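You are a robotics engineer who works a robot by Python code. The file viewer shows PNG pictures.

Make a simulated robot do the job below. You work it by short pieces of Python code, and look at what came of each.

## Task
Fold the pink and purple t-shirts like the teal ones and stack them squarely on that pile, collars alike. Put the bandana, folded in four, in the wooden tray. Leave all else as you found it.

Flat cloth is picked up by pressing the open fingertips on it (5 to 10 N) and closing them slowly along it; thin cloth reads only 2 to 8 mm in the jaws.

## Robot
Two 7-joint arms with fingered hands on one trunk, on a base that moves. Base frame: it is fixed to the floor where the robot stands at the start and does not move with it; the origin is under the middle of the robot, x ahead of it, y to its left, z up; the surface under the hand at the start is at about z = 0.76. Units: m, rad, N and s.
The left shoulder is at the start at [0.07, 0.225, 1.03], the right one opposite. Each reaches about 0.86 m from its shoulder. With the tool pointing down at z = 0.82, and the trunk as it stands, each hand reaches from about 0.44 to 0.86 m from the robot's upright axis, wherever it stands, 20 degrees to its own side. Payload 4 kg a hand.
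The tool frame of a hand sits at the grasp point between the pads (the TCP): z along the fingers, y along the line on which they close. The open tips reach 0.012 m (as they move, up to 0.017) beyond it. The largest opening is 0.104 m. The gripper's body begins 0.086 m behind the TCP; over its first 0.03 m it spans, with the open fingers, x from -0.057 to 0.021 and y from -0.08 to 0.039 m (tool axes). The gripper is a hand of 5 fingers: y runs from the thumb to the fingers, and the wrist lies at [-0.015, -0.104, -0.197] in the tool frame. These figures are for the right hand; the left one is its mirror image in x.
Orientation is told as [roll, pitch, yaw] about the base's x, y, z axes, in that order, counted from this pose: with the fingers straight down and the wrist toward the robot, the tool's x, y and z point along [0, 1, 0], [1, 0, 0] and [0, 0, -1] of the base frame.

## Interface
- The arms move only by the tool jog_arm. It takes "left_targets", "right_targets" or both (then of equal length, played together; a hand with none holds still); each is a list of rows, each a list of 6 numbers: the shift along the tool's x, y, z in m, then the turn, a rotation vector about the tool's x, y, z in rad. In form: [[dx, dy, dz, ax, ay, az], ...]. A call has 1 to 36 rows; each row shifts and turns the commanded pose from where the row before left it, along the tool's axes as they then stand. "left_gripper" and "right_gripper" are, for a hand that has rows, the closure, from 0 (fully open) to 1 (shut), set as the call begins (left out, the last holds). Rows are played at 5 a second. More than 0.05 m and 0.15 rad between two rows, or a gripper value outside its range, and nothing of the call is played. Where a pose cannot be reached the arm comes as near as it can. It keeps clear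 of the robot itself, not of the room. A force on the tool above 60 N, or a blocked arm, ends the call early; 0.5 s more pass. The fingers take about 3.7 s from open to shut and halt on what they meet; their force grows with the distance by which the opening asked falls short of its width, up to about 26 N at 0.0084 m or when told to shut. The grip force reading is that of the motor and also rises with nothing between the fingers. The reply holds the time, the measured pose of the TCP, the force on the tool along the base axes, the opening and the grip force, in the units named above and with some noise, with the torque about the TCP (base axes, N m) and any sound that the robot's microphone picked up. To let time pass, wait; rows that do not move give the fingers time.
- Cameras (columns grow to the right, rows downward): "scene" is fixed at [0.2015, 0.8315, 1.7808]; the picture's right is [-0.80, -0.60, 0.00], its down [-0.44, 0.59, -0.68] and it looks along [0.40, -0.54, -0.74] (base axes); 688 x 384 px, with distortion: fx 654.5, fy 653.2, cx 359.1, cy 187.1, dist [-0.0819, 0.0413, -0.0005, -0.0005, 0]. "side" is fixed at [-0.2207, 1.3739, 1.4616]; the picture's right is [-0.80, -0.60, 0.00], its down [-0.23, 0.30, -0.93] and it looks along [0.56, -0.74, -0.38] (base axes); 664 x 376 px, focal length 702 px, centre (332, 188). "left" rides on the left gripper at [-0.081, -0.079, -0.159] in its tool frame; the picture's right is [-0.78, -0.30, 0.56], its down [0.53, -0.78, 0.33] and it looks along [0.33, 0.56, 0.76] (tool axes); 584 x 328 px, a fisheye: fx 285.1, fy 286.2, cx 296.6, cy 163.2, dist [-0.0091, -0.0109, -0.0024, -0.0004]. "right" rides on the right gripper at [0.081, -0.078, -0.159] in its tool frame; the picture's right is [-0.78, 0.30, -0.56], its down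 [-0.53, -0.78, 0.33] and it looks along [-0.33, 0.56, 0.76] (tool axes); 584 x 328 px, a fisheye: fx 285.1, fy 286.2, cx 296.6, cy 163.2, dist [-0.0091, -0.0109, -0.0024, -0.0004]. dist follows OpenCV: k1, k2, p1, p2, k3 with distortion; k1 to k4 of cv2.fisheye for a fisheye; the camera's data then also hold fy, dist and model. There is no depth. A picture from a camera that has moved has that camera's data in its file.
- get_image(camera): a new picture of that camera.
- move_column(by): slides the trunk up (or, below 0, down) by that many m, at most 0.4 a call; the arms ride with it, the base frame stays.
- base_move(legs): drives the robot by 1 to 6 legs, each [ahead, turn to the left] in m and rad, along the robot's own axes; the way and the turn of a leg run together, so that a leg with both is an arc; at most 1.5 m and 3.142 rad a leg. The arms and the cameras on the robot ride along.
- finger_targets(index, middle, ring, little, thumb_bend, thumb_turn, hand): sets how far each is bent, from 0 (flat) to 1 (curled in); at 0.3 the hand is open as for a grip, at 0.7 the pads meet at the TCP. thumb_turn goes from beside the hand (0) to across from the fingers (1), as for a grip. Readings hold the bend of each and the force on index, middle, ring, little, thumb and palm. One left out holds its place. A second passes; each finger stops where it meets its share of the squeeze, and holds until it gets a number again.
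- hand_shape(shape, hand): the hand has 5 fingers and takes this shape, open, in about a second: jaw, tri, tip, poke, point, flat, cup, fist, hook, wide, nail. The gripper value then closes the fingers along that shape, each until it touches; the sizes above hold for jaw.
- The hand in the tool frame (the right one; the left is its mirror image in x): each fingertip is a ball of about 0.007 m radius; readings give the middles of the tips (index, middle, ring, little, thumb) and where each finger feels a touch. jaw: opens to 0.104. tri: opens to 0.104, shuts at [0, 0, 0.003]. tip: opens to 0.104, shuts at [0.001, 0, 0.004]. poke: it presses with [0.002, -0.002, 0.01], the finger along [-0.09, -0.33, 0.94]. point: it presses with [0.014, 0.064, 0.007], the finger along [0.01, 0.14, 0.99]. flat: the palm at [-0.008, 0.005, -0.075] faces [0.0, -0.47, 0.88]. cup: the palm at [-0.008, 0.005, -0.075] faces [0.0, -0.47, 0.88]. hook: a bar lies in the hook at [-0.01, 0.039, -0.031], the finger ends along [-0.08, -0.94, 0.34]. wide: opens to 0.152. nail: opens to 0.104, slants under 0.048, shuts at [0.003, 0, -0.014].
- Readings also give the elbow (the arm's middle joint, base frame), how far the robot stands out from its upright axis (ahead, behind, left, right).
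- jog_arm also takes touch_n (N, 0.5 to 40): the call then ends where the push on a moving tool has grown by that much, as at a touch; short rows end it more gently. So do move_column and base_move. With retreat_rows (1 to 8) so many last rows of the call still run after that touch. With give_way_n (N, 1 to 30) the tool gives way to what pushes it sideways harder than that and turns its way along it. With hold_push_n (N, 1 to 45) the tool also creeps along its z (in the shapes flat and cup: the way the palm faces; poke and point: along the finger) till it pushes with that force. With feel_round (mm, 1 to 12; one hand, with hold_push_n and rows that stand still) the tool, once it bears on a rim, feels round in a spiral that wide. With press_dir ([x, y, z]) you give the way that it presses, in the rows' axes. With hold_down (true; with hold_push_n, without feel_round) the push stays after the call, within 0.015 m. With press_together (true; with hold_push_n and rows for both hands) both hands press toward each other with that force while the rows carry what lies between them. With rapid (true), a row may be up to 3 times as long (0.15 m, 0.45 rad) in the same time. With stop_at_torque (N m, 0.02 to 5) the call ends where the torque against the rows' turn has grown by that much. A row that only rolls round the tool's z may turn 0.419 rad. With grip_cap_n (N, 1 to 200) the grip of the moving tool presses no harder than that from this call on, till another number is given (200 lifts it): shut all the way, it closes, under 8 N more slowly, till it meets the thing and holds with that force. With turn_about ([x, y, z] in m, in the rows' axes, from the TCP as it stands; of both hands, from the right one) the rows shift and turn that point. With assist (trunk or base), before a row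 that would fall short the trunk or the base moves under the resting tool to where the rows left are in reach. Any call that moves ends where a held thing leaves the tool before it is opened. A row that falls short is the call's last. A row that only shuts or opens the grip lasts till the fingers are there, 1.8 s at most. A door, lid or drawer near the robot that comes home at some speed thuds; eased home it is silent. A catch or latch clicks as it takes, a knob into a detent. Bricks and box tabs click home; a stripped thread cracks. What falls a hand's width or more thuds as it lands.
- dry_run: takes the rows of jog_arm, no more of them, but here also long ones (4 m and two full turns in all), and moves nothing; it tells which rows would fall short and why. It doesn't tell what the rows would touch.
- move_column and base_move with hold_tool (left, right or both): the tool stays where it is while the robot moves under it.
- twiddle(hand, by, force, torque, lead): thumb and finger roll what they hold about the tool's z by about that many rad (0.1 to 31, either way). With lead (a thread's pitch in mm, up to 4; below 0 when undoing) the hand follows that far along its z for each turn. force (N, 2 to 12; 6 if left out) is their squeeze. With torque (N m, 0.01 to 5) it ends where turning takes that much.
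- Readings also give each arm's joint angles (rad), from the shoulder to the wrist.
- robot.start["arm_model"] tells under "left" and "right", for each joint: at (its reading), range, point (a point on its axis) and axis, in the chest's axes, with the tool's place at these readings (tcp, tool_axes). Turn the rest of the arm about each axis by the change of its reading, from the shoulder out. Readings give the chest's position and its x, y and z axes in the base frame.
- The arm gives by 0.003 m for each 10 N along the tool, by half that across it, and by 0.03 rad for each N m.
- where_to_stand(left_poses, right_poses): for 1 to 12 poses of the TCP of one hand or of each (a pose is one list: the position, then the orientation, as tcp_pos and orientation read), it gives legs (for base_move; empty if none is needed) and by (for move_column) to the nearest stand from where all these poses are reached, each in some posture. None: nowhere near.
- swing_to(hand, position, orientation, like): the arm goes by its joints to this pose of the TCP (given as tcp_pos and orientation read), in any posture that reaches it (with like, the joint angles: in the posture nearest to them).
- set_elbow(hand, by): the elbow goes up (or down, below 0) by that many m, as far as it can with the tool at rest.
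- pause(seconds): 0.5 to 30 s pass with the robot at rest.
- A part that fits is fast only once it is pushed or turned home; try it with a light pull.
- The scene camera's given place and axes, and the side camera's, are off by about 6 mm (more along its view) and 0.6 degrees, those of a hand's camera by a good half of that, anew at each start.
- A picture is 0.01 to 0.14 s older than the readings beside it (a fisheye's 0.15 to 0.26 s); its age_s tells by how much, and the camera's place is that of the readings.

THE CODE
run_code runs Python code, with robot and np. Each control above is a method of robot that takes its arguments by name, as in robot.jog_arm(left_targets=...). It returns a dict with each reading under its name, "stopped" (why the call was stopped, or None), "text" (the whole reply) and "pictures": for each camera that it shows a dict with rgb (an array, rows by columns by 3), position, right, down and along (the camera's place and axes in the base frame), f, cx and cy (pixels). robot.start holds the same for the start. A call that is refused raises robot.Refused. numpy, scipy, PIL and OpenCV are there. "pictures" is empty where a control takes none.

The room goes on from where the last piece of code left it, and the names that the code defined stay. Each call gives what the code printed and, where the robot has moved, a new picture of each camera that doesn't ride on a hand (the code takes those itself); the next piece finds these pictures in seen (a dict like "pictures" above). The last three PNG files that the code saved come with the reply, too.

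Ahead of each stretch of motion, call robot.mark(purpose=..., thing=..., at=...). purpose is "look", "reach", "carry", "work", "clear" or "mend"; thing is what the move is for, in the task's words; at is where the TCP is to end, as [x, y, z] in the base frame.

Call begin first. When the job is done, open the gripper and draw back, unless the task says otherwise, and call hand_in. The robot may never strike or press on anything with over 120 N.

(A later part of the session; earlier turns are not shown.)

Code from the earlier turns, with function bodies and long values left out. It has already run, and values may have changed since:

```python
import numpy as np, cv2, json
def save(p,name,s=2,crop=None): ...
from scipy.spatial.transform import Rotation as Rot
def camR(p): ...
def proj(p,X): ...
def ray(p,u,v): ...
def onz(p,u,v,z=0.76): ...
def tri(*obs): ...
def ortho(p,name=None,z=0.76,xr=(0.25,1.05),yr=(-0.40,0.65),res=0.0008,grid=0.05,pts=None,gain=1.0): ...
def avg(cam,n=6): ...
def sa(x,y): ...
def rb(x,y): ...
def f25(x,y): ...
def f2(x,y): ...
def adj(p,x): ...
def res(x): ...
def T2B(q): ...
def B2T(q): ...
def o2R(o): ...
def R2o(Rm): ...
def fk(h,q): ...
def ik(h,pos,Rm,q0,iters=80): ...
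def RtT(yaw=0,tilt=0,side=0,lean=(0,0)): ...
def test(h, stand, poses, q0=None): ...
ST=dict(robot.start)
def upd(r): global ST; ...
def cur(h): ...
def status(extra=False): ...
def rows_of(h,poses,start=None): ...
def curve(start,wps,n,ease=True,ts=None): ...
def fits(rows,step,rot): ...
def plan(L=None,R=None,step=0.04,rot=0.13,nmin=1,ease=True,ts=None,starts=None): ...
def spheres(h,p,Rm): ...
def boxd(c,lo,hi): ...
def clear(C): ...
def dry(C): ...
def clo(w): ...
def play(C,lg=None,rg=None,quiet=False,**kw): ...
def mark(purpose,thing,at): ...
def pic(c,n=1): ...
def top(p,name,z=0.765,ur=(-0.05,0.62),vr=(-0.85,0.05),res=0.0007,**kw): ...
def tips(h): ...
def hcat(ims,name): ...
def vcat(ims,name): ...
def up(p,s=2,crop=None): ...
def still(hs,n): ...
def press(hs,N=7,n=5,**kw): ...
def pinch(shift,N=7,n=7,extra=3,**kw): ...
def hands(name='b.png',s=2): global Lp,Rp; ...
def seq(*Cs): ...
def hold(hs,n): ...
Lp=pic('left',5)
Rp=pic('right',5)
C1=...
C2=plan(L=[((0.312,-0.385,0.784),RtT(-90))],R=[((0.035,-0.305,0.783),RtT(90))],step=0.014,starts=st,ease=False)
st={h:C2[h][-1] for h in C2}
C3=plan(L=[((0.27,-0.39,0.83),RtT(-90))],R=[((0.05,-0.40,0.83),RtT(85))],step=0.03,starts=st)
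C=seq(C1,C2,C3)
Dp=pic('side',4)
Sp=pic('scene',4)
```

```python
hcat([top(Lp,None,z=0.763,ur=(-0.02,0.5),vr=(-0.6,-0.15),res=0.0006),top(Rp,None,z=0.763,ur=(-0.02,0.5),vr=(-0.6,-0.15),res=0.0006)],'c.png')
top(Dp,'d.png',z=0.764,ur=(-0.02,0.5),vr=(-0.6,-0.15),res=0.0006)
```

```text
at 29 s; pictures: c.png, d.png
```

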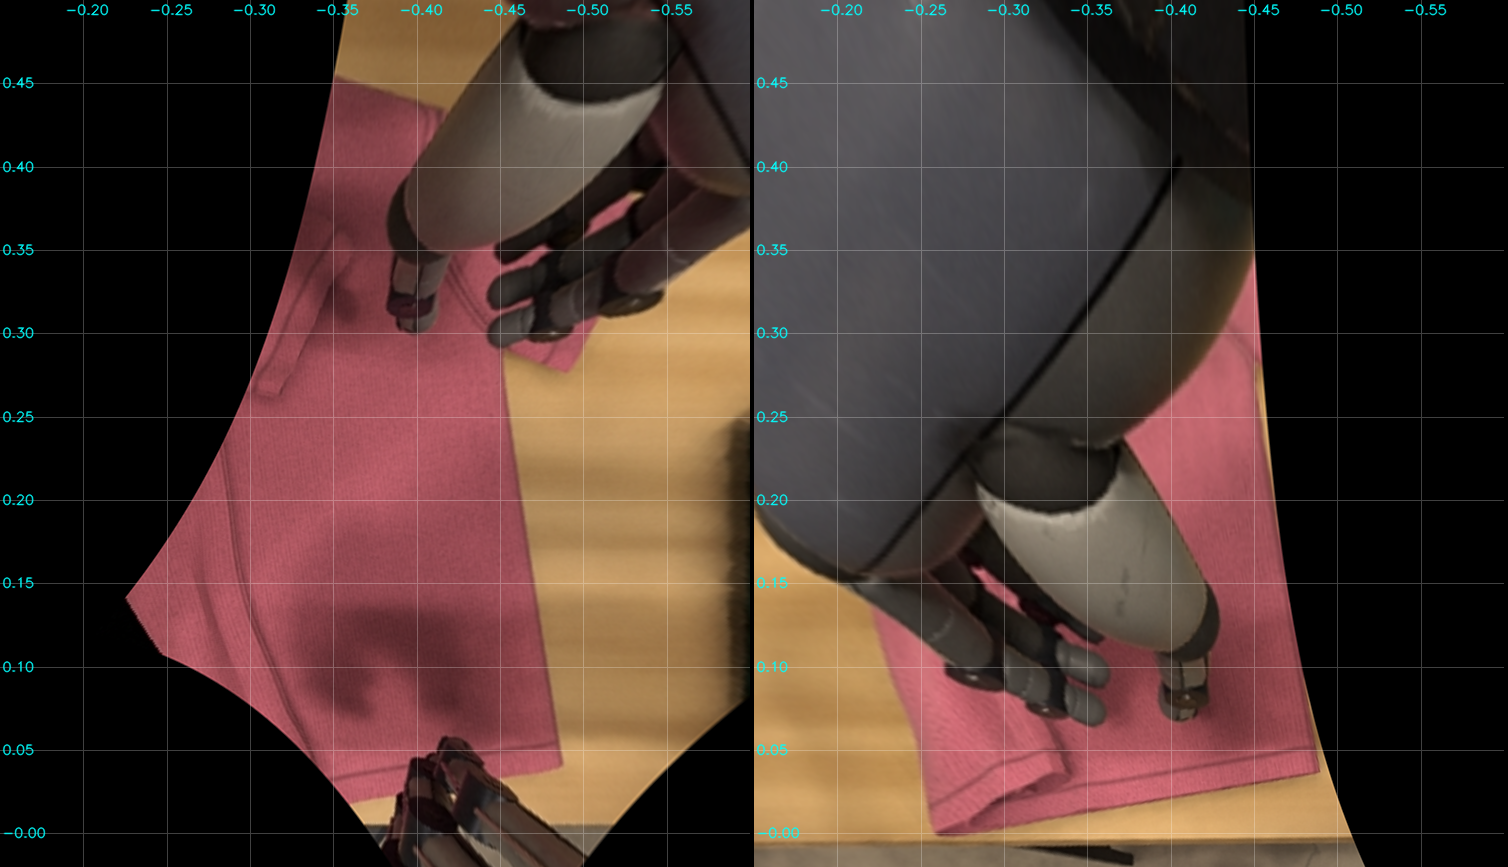

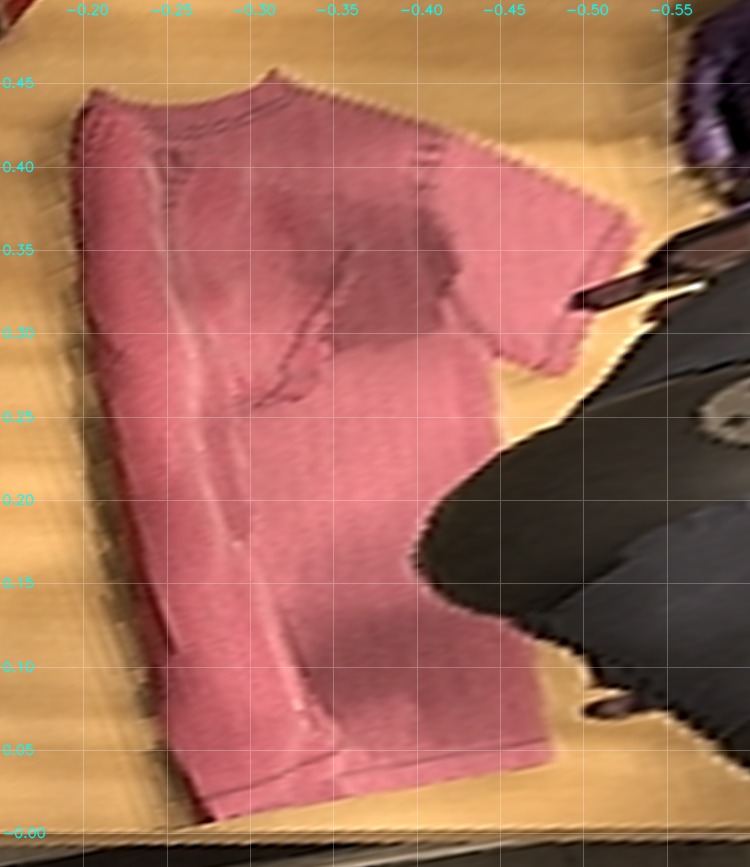

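```python
def cmd(h):
    p,Rm=cur(h); F=np.array(ST[h+'_wrist_force'])
    if F[2]>4: p=p-np.array([0,0,0.0005*F[2]])
    return p,Rm
def rows_of(h,poses,start=None):
    p,Rm=cmd(h) if start is None else start; out=[]
    for q,Q in poses:
        out.append([float(x) for x in np.r_[Rm.T@(np.array(q)-p),Rot.from_matrix(Rm.T@Q).as_rotvec()]]); p,Rm=np.array(q,float),Q
    return out
Hc=np.array([0.014,-0.322]); an=np.radians(8.1); ea=np.array([np.cos(an),np.sin(an)]); eb=np.array([-ea[1],ea[0]])
def sh(a,b,z): return np.r_[Hc+a*ea+b*eb,z]
gl=sh(0.025,-0.163,0.795); gr=np.array([0.33,-0.5105,0.795]); print(gl)
mark('reach','pink t-shirt',gr)
C=plan(L=[((0.20,-0.35,0.835),RtT(-88)),((0.09,-0.40,0.825),RtT(-84)),(gl,RtT(-82))],R=[((0.09,-0.52,0.85),RtT(78)),((0.23,-0.545,0.84),RtT(68)),(gr,RtT(66))],ts=[1,2,3],step=0.035)
print(len(C['left']),clear(C),dry(C).split('\n')[0])
assert clear(C)['hands']>0.02
play(C)
Lp=pic('left'); Rp=pic('right')
hcat([top(Lp,None,z=0.763,ur=(-0.05,0.25),vr=(-0.6,-0.3),res=0.0005,pts=tips('left')),top(Rp,None,z=0.763,ur=(0.2,0.5),vr=(-0.6,-0.3),res=0.0005,pts=tips('right'))],'a.png')
```

```text
[ 0.06171749 -0.47985133  0.795     ]
19 {'left': {'shelf': np.float64(0.064), 'wall': np.float64(0.264), 'table': np.float64(0.045)}, 'right': {'shelf': np.float64(0.013), 'wall': np.float64(0.2), 'table': np.float64(0.045)}, 'hands': np.float64(0.031)} every row is in reach
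t 34.3 stopped None base [-0.289 -0.321] hd 0.5 chest z 1.1305
  left [ 0.062  -0.4798  0.7941] rpy [  0.  -0. -82.] F [-0.1 -0.9  0.2] open 0.0238 grip 0.1 ff [0.0, 0.0, 0.0, 0.1, 0.0, 0.1] elb [ 0.01 -0.08  0.89]
  right [ 0.33   -0.5106  0.7947] rpy [ 0. -0. 66.] F [-1.2 -0.2  0.4] open 0.0232 grip 0.1 ff [0.0, 0.0, 0.0, 0.0, 0.1, 0.0] elb [ 0.04 -0.75  1.08]
at 34 s; pictures: scene, side, a.png
```

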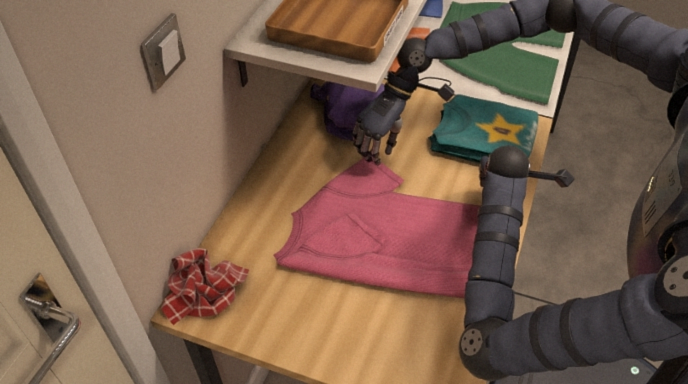

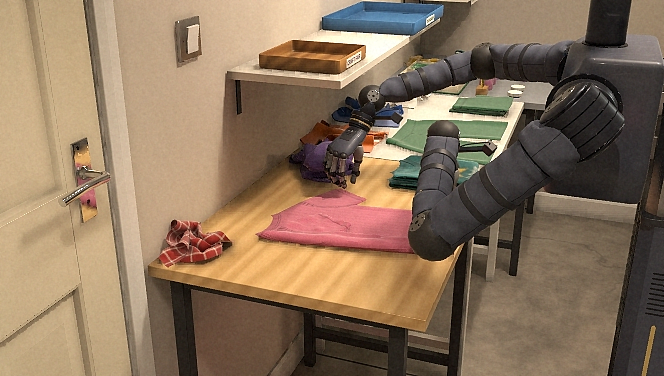

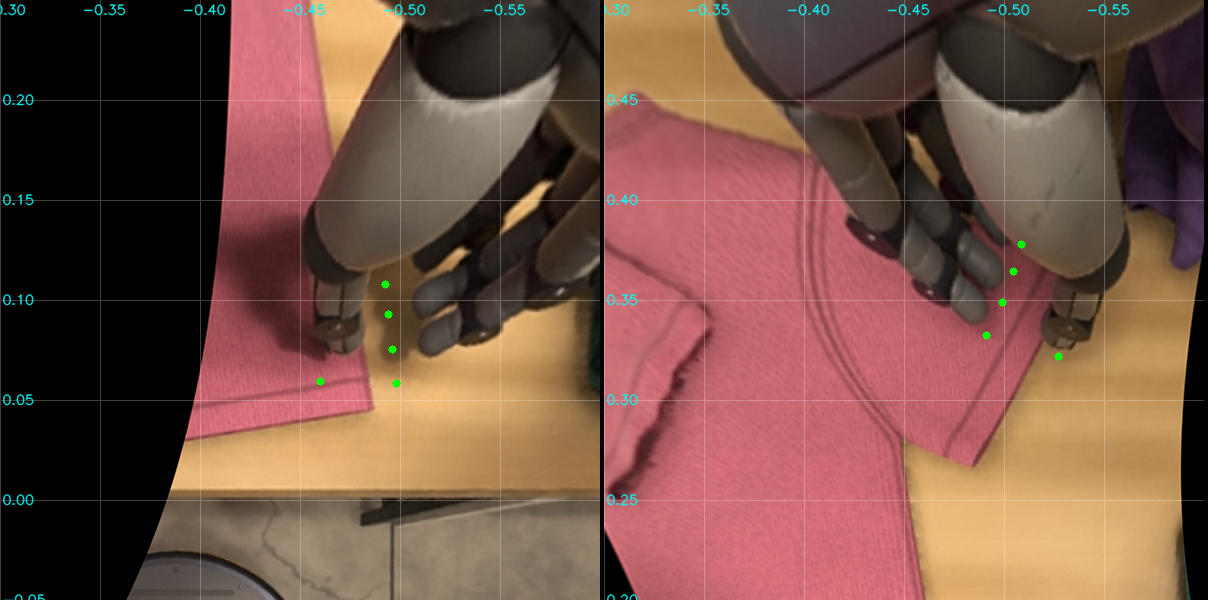

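```python
play(plan(L=[((0.066,-0.480,0.777),RtT(-82))],R=[((0.33,-0.5105,0.777),RtT(66))],step=0.015),quiet=True)
r=press(['left','right'],7,3)
r=pinch({'left':0.010*np.r_[eb,0],'right':(0.004,0.009,0)},n=4,extra=3)
mark('work','pink t-shirt',sh(0.286,0.047,0.79))
C=plan(L=[(sh(0.029,-0.135,0.806),RtT(-82,5))],R=[(sh(0.286,-0.185,0.818),RtT(72,0,0,(8,0)))],step=0.015)
print(clear(C)); play(C)
hands()
```

```text
t 36.4 stopped None base [-0.289 -0.321] hd 0.5 chest z 1.1306
  left [ 0.0657 -0.48    0.773 ] rpy [  1.   0. -82.] F [-1.3  0.4  3.9] open 0.024 grip 0.0 ff [0.1, 0.1, 0.0, 0.0, 0.1, 0.0] elb [ 0.   -0.08  0.89]
  right [ 0.3308 -0.509   0.7723] rpy [-0. -1. 66.] F [-1.7 -0.6  7.5] open 0.0232 grip 0.1 ff [0.0, 0.0, 0.0, 0.1, 0.9, 0.1] elb [ 0.04 -0.75  1.07]
t 38.3 stopped None base [-0.289 -0.321] hd 0.5 chest z 1.1305
  left [ 0.0645 -0.47    0.7732] rpy [  1.   0. -82.] F [-0.9 -0.6  5.1] open 0.0 grip 26.2 ff [0.0, 0.0, 0.1, 0.0, 0.0, 0.0] elb [ 0.   -0.07  0.89]
  right [ 0.3349 -0.5012  0.7733] rpy [-1. -0. 66.] F [-2.3 -0.1  8. ] open 0.0 grip 26.0 ff [0.1, 0.1, 0.0, 0.0, 0.0, 0.0] elb [ 0.04 -0.74  1.07]
{'left': {'shelf': np.float64(0.21), 'wall': np.float64(0.473), 'table': np.float64(0.029)}, 'right': {'shelf': np.float64(0.012), 'wall': np.float64(0.199), 'table': np.float64(0.031)}, 'hands': np.float64(0.085)}
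t 39.8 stopped None base [-0.289 -0.321] hd 0.5 chest z 1.1305
  left [ 0.0621 -0.4518  0.806 ] rpy [ -0.  -5. -82.] F [-0.9  0.5  0.5] open 0.0 grip 3.2 ff [0.0, 0.1, 0.1, 0.0, 0.0, 0.0] elb [ 0.   -0.04  0.89]
  right [ 0.323  -0.4645  0.818 ] rpy [-7. -2. 72.] F [-0.6  0.5  0. ] open 0.0 grip 25.3 ff [0.0, 0.1, 0.1, 0.1, 0.0, 0.0] elb [ 0.04 -0.75  1.09]
at 40 s; pictures: scene, side, b.png
```

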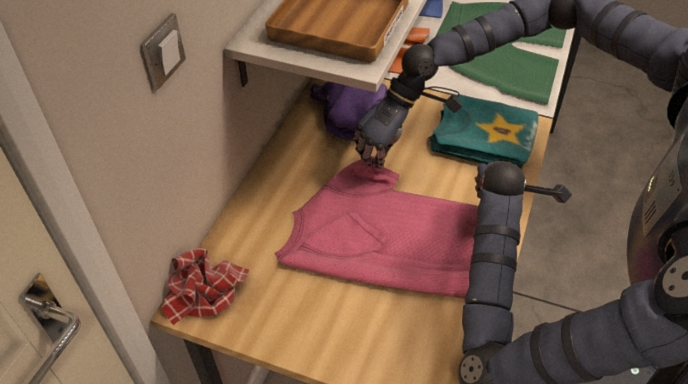

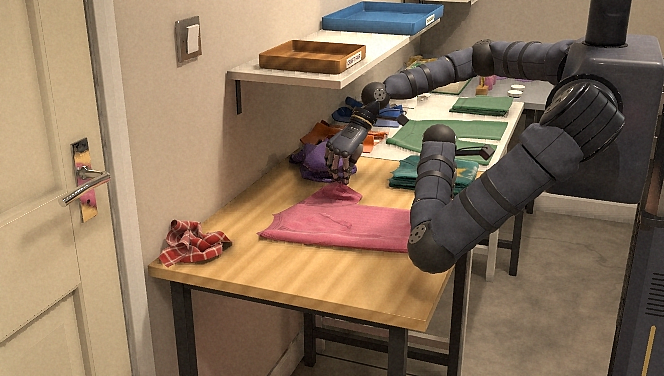

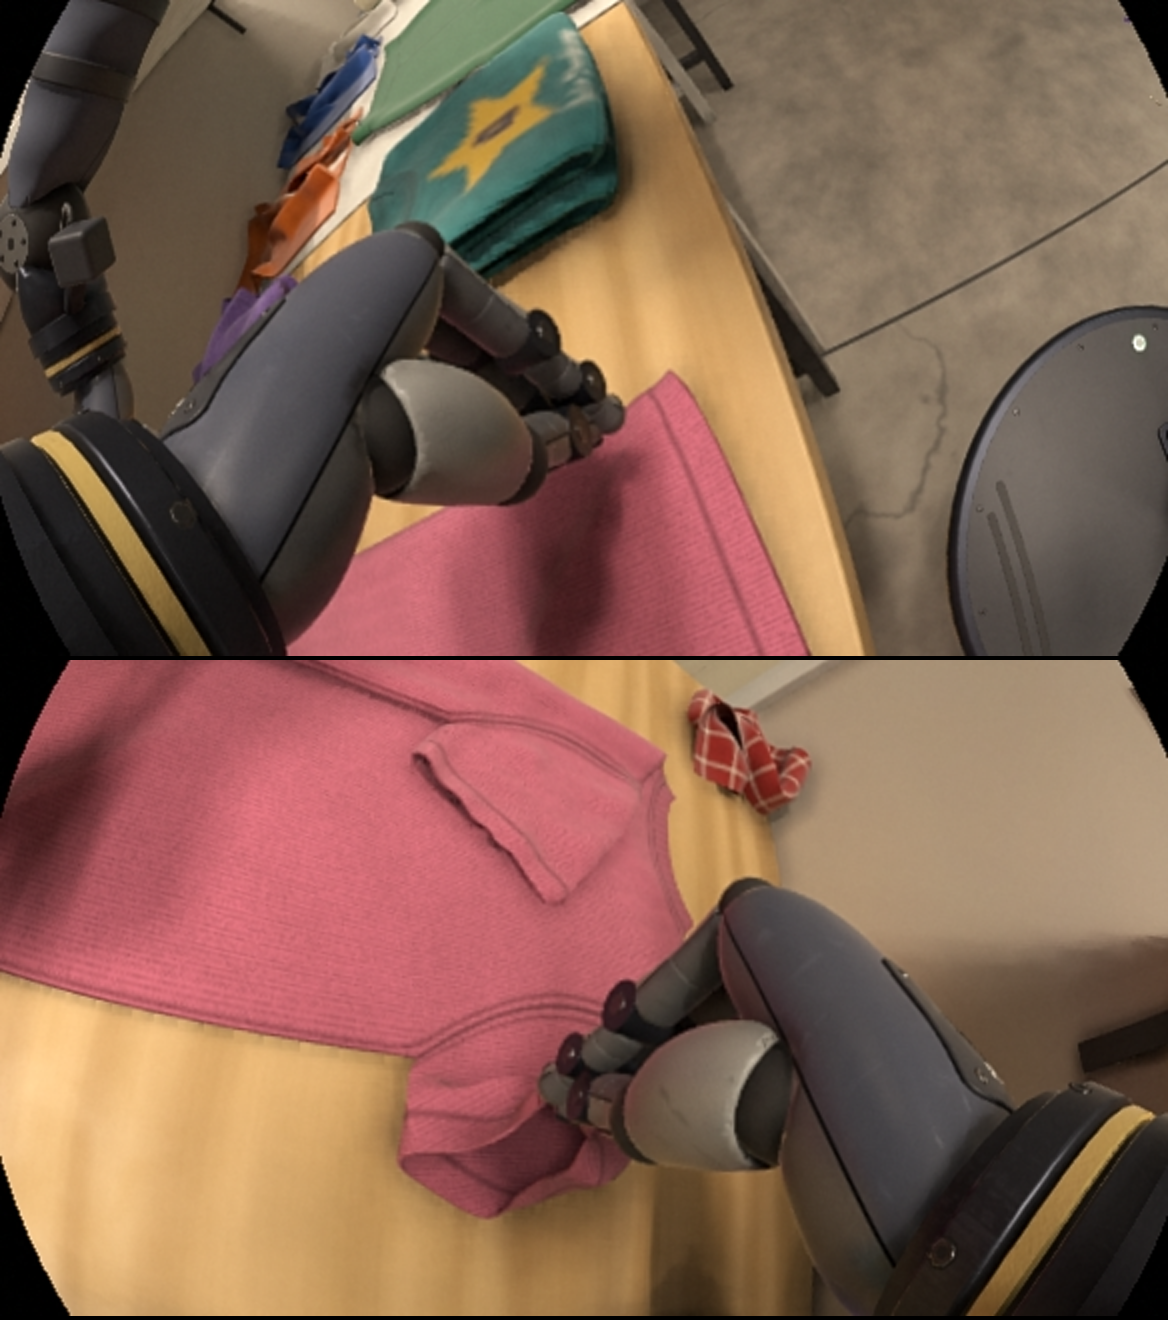

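```python
status(True)
hcat([top(Lp,None,z=0.763,ur=(-0.05,0.25),vr=(-0.6,-0.3),res=0.0005,pts=tips('left')),top(Rp,None,z=0.763,ur=(0.1,0.5),vr=(-0.56,-0.16),res=0.0005,pts=tips('right'))],'a.png')
```

```text
t 39.8 stopped None base [-0.289 -0.321] hd 0.5 chest z 1.1305
  left [ 0.0621 -0.4518  0.806 ] rpy [ -0.  -5. -82.] F [-0.9  0.5  0.5] open 0.0 grip 3.2 ff [0.0, 0.1, 0.1, 0.0, 0.0, 0.0] elb [ 0.   -0.04  0.89]
     q [0.714, 0.216, -1.173, 1.965, 0.826, -1.23, -0.026] tips [[-0.0082, 0.0025, 0.0051], [0.0112, -0.0003, 0.0037], [0.0283, 0.004, 0.0014], [0.0424, 0.0051, -0.0121], [0.001, 0.001, -0.0003]]
  right [ 0.323  -0.4645  0.818 ] rpy [-7. -2. 72.] F [-0.6  0.5  0. ] open 0.0 grip 25.3 ff [0.0, 0.1, 0.1, 0.1, 0.0, 0.0] elb [ 0.04 -0.75  1.09]
     q [1.426, 0.728, -1.714, 1.426, 1.874, -0.695, -0.794] tips [[0.0075, 0.0003, 0.0022], [-0.0116, 0.0024, 0.0041], [-0.0278, -0.0001, -0.0006], [-0.0416, 0.0024, -0.0119], [-0.0008, -0.0013, 0.0028]]
at 40 s; pictures: a.png
```

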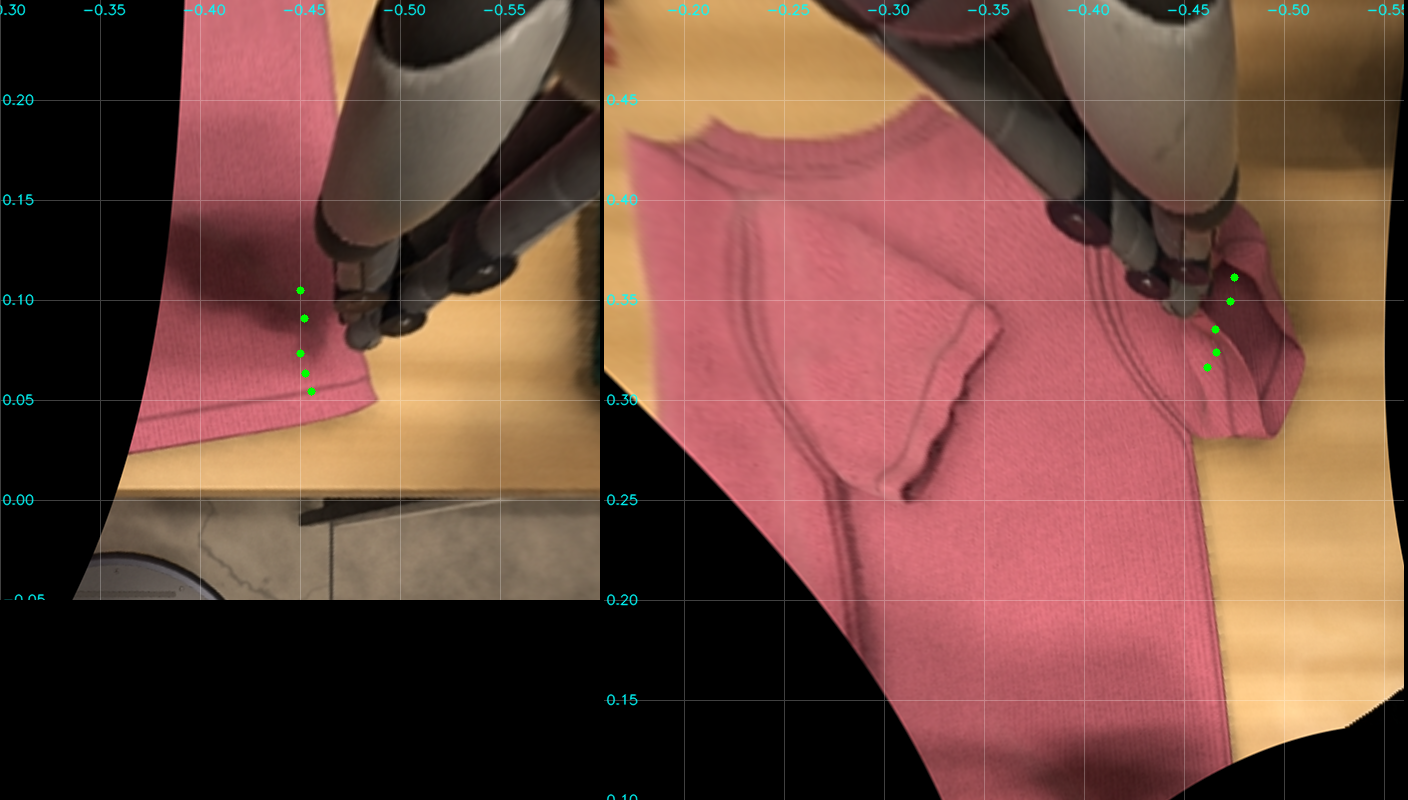

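```python
mark('mend','pink t-shirt',(0.068,-0.459,0.774))
C=plan(L=[((0.068,-0.459,0.795),RtT(-82)),((0.068,-0.459,0.777),RtT(-82))],step=0.008,nmin=6)
play(C,lg=clo(0.028),quiet=True)
r=press(['left'],8,5)
r=pinch({'left':0.012*np.r_[eb,0]},N=8,n=5,extra=3); print(ST['left_fingertips'])
mark('work','pink t-shirt',sh(0.286,0.047,0.79))
C=plan(L=[(sh(0.033,-0.112,0.803),RtT(-82,8))],R=[(sh(0.286,-0.135,0.84),RtT(78,-3,0,(18,0)))],step=0.015)
print(clear(C)); play(C); print(ST['left_fingertips'])
hands()
```

```text
t 43.1 stopped None base [-0.289 -0.321] hd 0.5 chest z 1.1305
  left [ 0.0681 -0.4593  0.7738] rpy [ -0.  -0. -82.] F [-1.2 -0.4  9.3] open 0.027 grip 0.0 ff [0.1, 0.0, 0.0, 0.1, 0.0, 0.0] elb [ 0.   -0.06  0.89]
  right [ 0.3226 -0.4643  0.8179] rpy [-7. -2. 72.] F [-0.6  0.4  0.1] open 0.0 grip 26.0 ff [0.1, 0.0, 0.0, 0.0, 0.1, 0.1] elb [ 0.04 -0.75  1.09]
t 45.0 stopped None base [-0.289 -0.321] hd 0.5 chest z 1.1304
  left [ 0.0661 -0.4473  0.7746] rpy [ -0.  -0. -82.] F [ 0.4 -0.8  8.5] open 0.0 grip 26.2 ff [0.0, 0.1, 0.0, 0.0, 0.0, 0.0] elb [-0.   -0.05  0.89]
  right [ 0.3225 -0.4646  0.8179] rpy [-7. -2. 72.] F [-0.7  0.6  0. ] open 0.0 grip 26.2 ff [0.0, 0.0, 0.0, 0.1, 0.0, 0.1] elb [ 0.04 -0.75  1.09]
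[[-0.0065, 0.0037, 0.0056], [0.0097, 0.0041, 0.0059], [0.0269, -0.0001, 0.0014], [0.043, 0.0008, -0.0114], [0.001, -0.0087, 0.0041]]
{'left': {'shelf': np.float64(0.211), 'wall': np.float64(0.471), 'table': np.float64(0.03)}, 'right': {'shelf': np.float64(0.01), 'wall': np.float64(0.22), 'table': np.float64(0.074)}, 'hands': np.float64(0.063)}
t 46.5 stopped None base [-0.289 -0.321] hd 0.5 chest z 1.1314
  left [ 0.0631 -0.4276  0.804 ] rpy [  0.  -8. -82.] F [ 0.  -1.5  1. ] open 0.0 grip 26.1 ff [0.0, 0.0, 0.1, 0.1, 0.1, 0.0] elb [-0.01 -0.01  0.89]
  right [ 0.3165 -0.4151  0.8401] rpy [-18.  -1.  78.] F [-0.6  0.8 -0.6] open 0.0 grip 25.9 ff [0.0, 0.1, 0.0, 0.1, 0.1, 0.0] elb [ 0.05 -0.74  1.12]
[[-0.0065, 0.0037, 0.0056], [0.0074, 0.0035, 0.0059], [0.0269, -0.0001, 0.0014], [0.043, 0.0008, -0.0114], [0.001, -0.0087, 0.0041]]
at 47 s; pictures: scene, side, b.png
```

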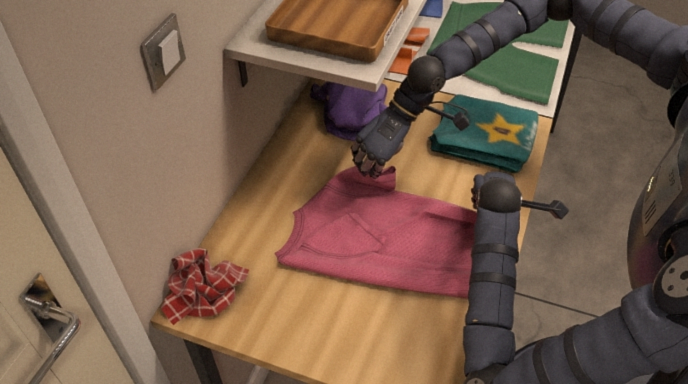

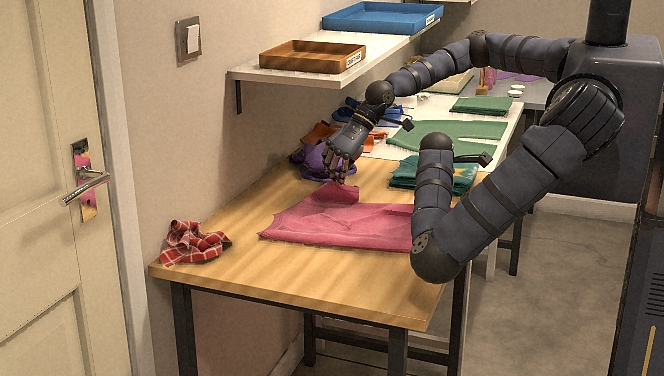

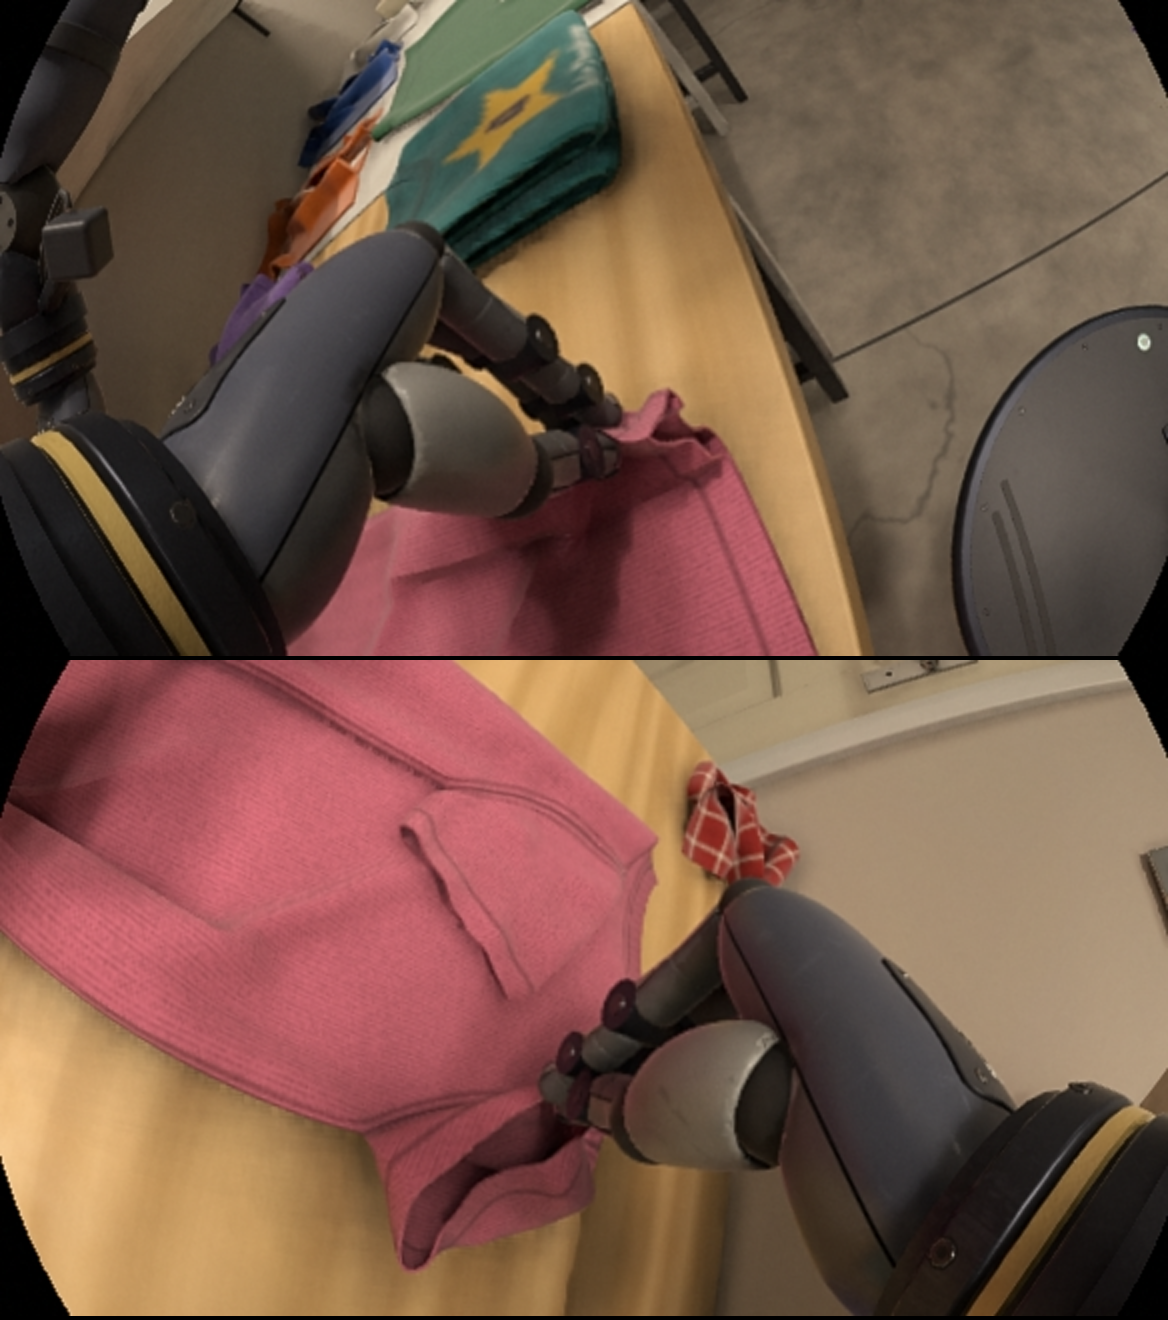

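```python
C=plan(L=[(sh(0.03,-0.085,0.815),RtT(-82,18)),(sh(0.028,-0.055,0.81),RtT(-82,30)),(sh(0.028,-0.028,0.79),RtT(-82,42))],
       R=[(sh(0.286,-0.07,0.865),RtT(86,-12,0,(22,0))),(sh(0.286,0.0,0.845),RtT(94,-25,0,(18,0))),(sh(0.286,0.047,0.795),RtT(100,-35,0,(10,0)))],step=0.022,ts=[1,2,3])
print(len(C['left']),clear(C),dry(C).split('\n')[0])
assert clear(C)['right']['shelf']>0.008
play(C)
hands(); Dp=pic('side',3); Sp=pic('scene',3);vcat([up(Dp,5,(245,180,470,280)),top(Sp,None,vr=(-0.6,-0.1),ur=(-0.03,0.5))],'a.png')
```

```text
14 {'left': {'shelf': np.float64(0.226), 'wall': np.float64(0.477), 'table': np.float64(0.023)}, 'right': {'shelf': np.float64(0.012), 'wall': np.float64(0.236), 'table': np.float64(0.015)}, 'hands': np.float64(0.063)} every row is in reach
t 50.1 stopped None base [-0.289 -0.321] hd 0.5 chest z 1.1315
  left [ 0.0446 -0.3463  0.7904] rpy [ -0. -42. -82.] F [-0.2 -1.1  1.2] open 0.0 grip 25.8 ff [0.0, 0.0, 0.0, 0.1, 0.1, 0.0] elb [-0.14  0.12  0.9 ]
  right [ 0.2911 -0.2353  0.7939] rpy [-12.  36.  93.] F [-1.5  0.9 -1.5] open 0.0 grip 26.1 ff [0.0, 0.0, 0.1, 0.0, 0.0, 0.0] elb [ 0.1  -0.46  1.08]
at 50 s; pictures: scene, side, b.png, a.png
```

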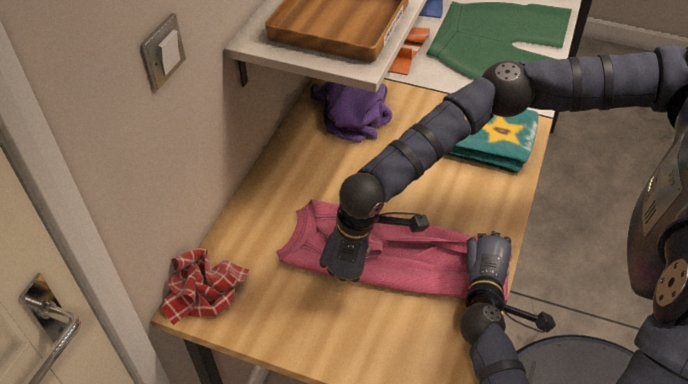

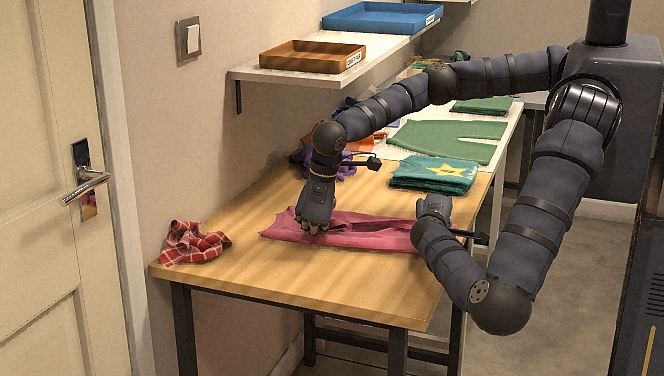

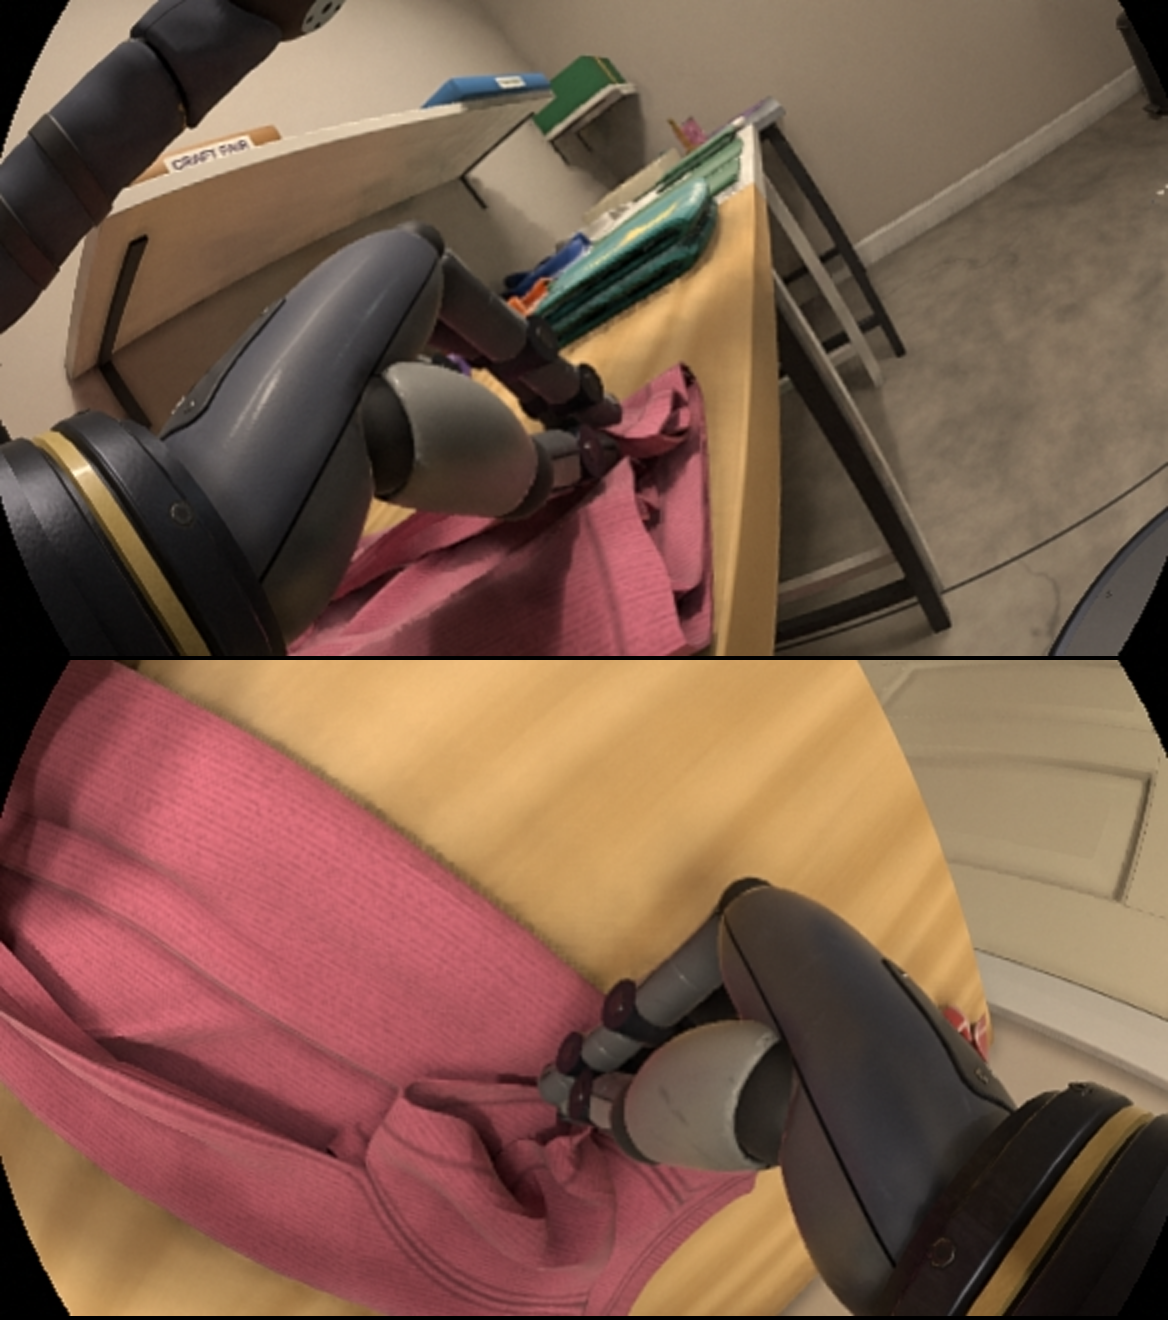

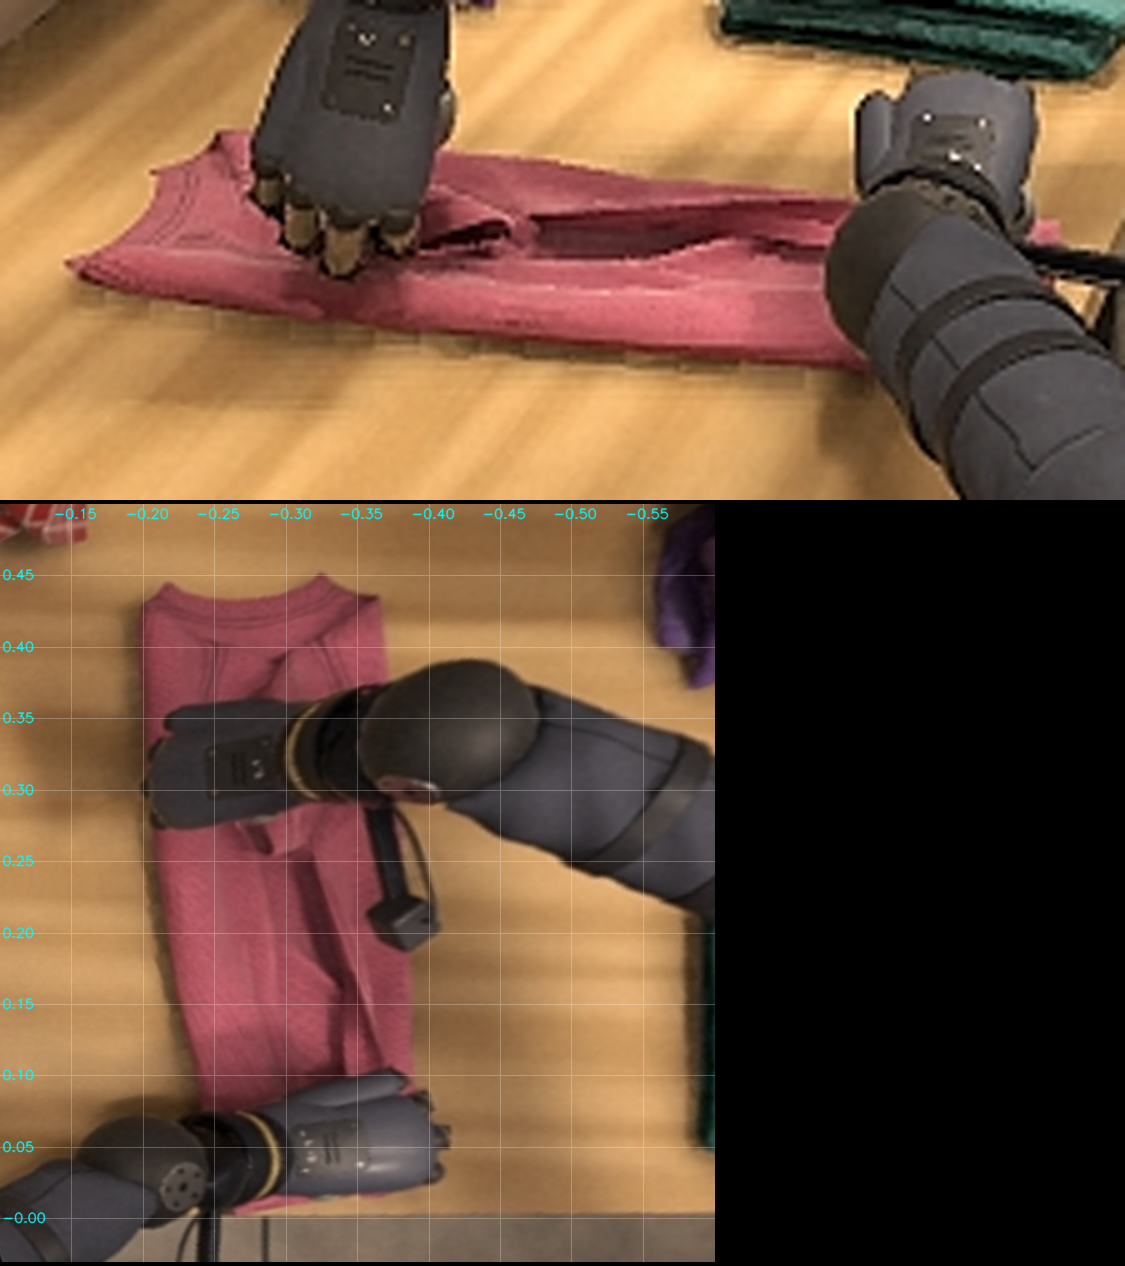

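```python
mark('clear','pink t-shirt',(0.25,-0.30,0.87))
C=plan(L=[(sh(0.028,-0.012,0.803),RtT(-82,42)),(sh(0.02,-0.04,0.86),RtT(-75,10))],R=[(sh(0.286,0.06,0.806),RtT(100,-35,0,(10,0))),(sh(0.26,-0.04,0.865),RtT(90,-5,0,(8,0)))],step=0.025,ts=[1,3])
C=seq(hold(['left','right'],3),C); print(clear(C))
play(C,lg=clo(0.022),rg=clo(0.022))
hands(); Dp=pic('side',3); Sp=pic('scene',3);vcat([up(Dp,5,(245,180,470,280)),top(Sp,None,vr=(-0.6,-0.1),ur=(-0.03,0.5))],'a.png')
hcat([top(Lp,None,z=0.768,ur=(-0.05,0.47),vr=(-0.48,-0.15),res=0.0006),top(Rp,None,z=0.768,ur=(-0.05,0.47),vr=(-0.48,-0.15),res=0.0006)],'c.png')
```

```text
{'left': {'shelf': np.float64(0.24), 'wall': np.float64(0.498), 'table': np.float64(0.023)}, 'right': {'shelf': np.float64(-0.009), 'wall': np.float64(0.267), 'table': np.float64(0.013)}, 'hands': np.float64(0.076)}
t 54.3 stopped None base [-0.289 -0.321] hd 0.5 chest z 1.1316
  left [ 0.0394 -0.3589  0.8596] rpy [ -0. -10. -75.] F [-0.4 -0.1  0.4] open 0.0224 grip 0.1 ff [0.0, 0.1, 0.0, 0.0, 0.0, 0.1] elb [-0.03  0.06  0.92]
  right [ 0.2765 -0.3255  0.865 ] rpy [-8.  5. 89.] F [-1.1  1.2  0.3] open 0.0227 grip 0.1 ff [0.0, 0.1, 0.0, 0.0, 0.0, 0.0] elb [ 0.08 -0.66  1.06]
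at 54 s; pictures: scene, side, b.png, a.png, c.png
```

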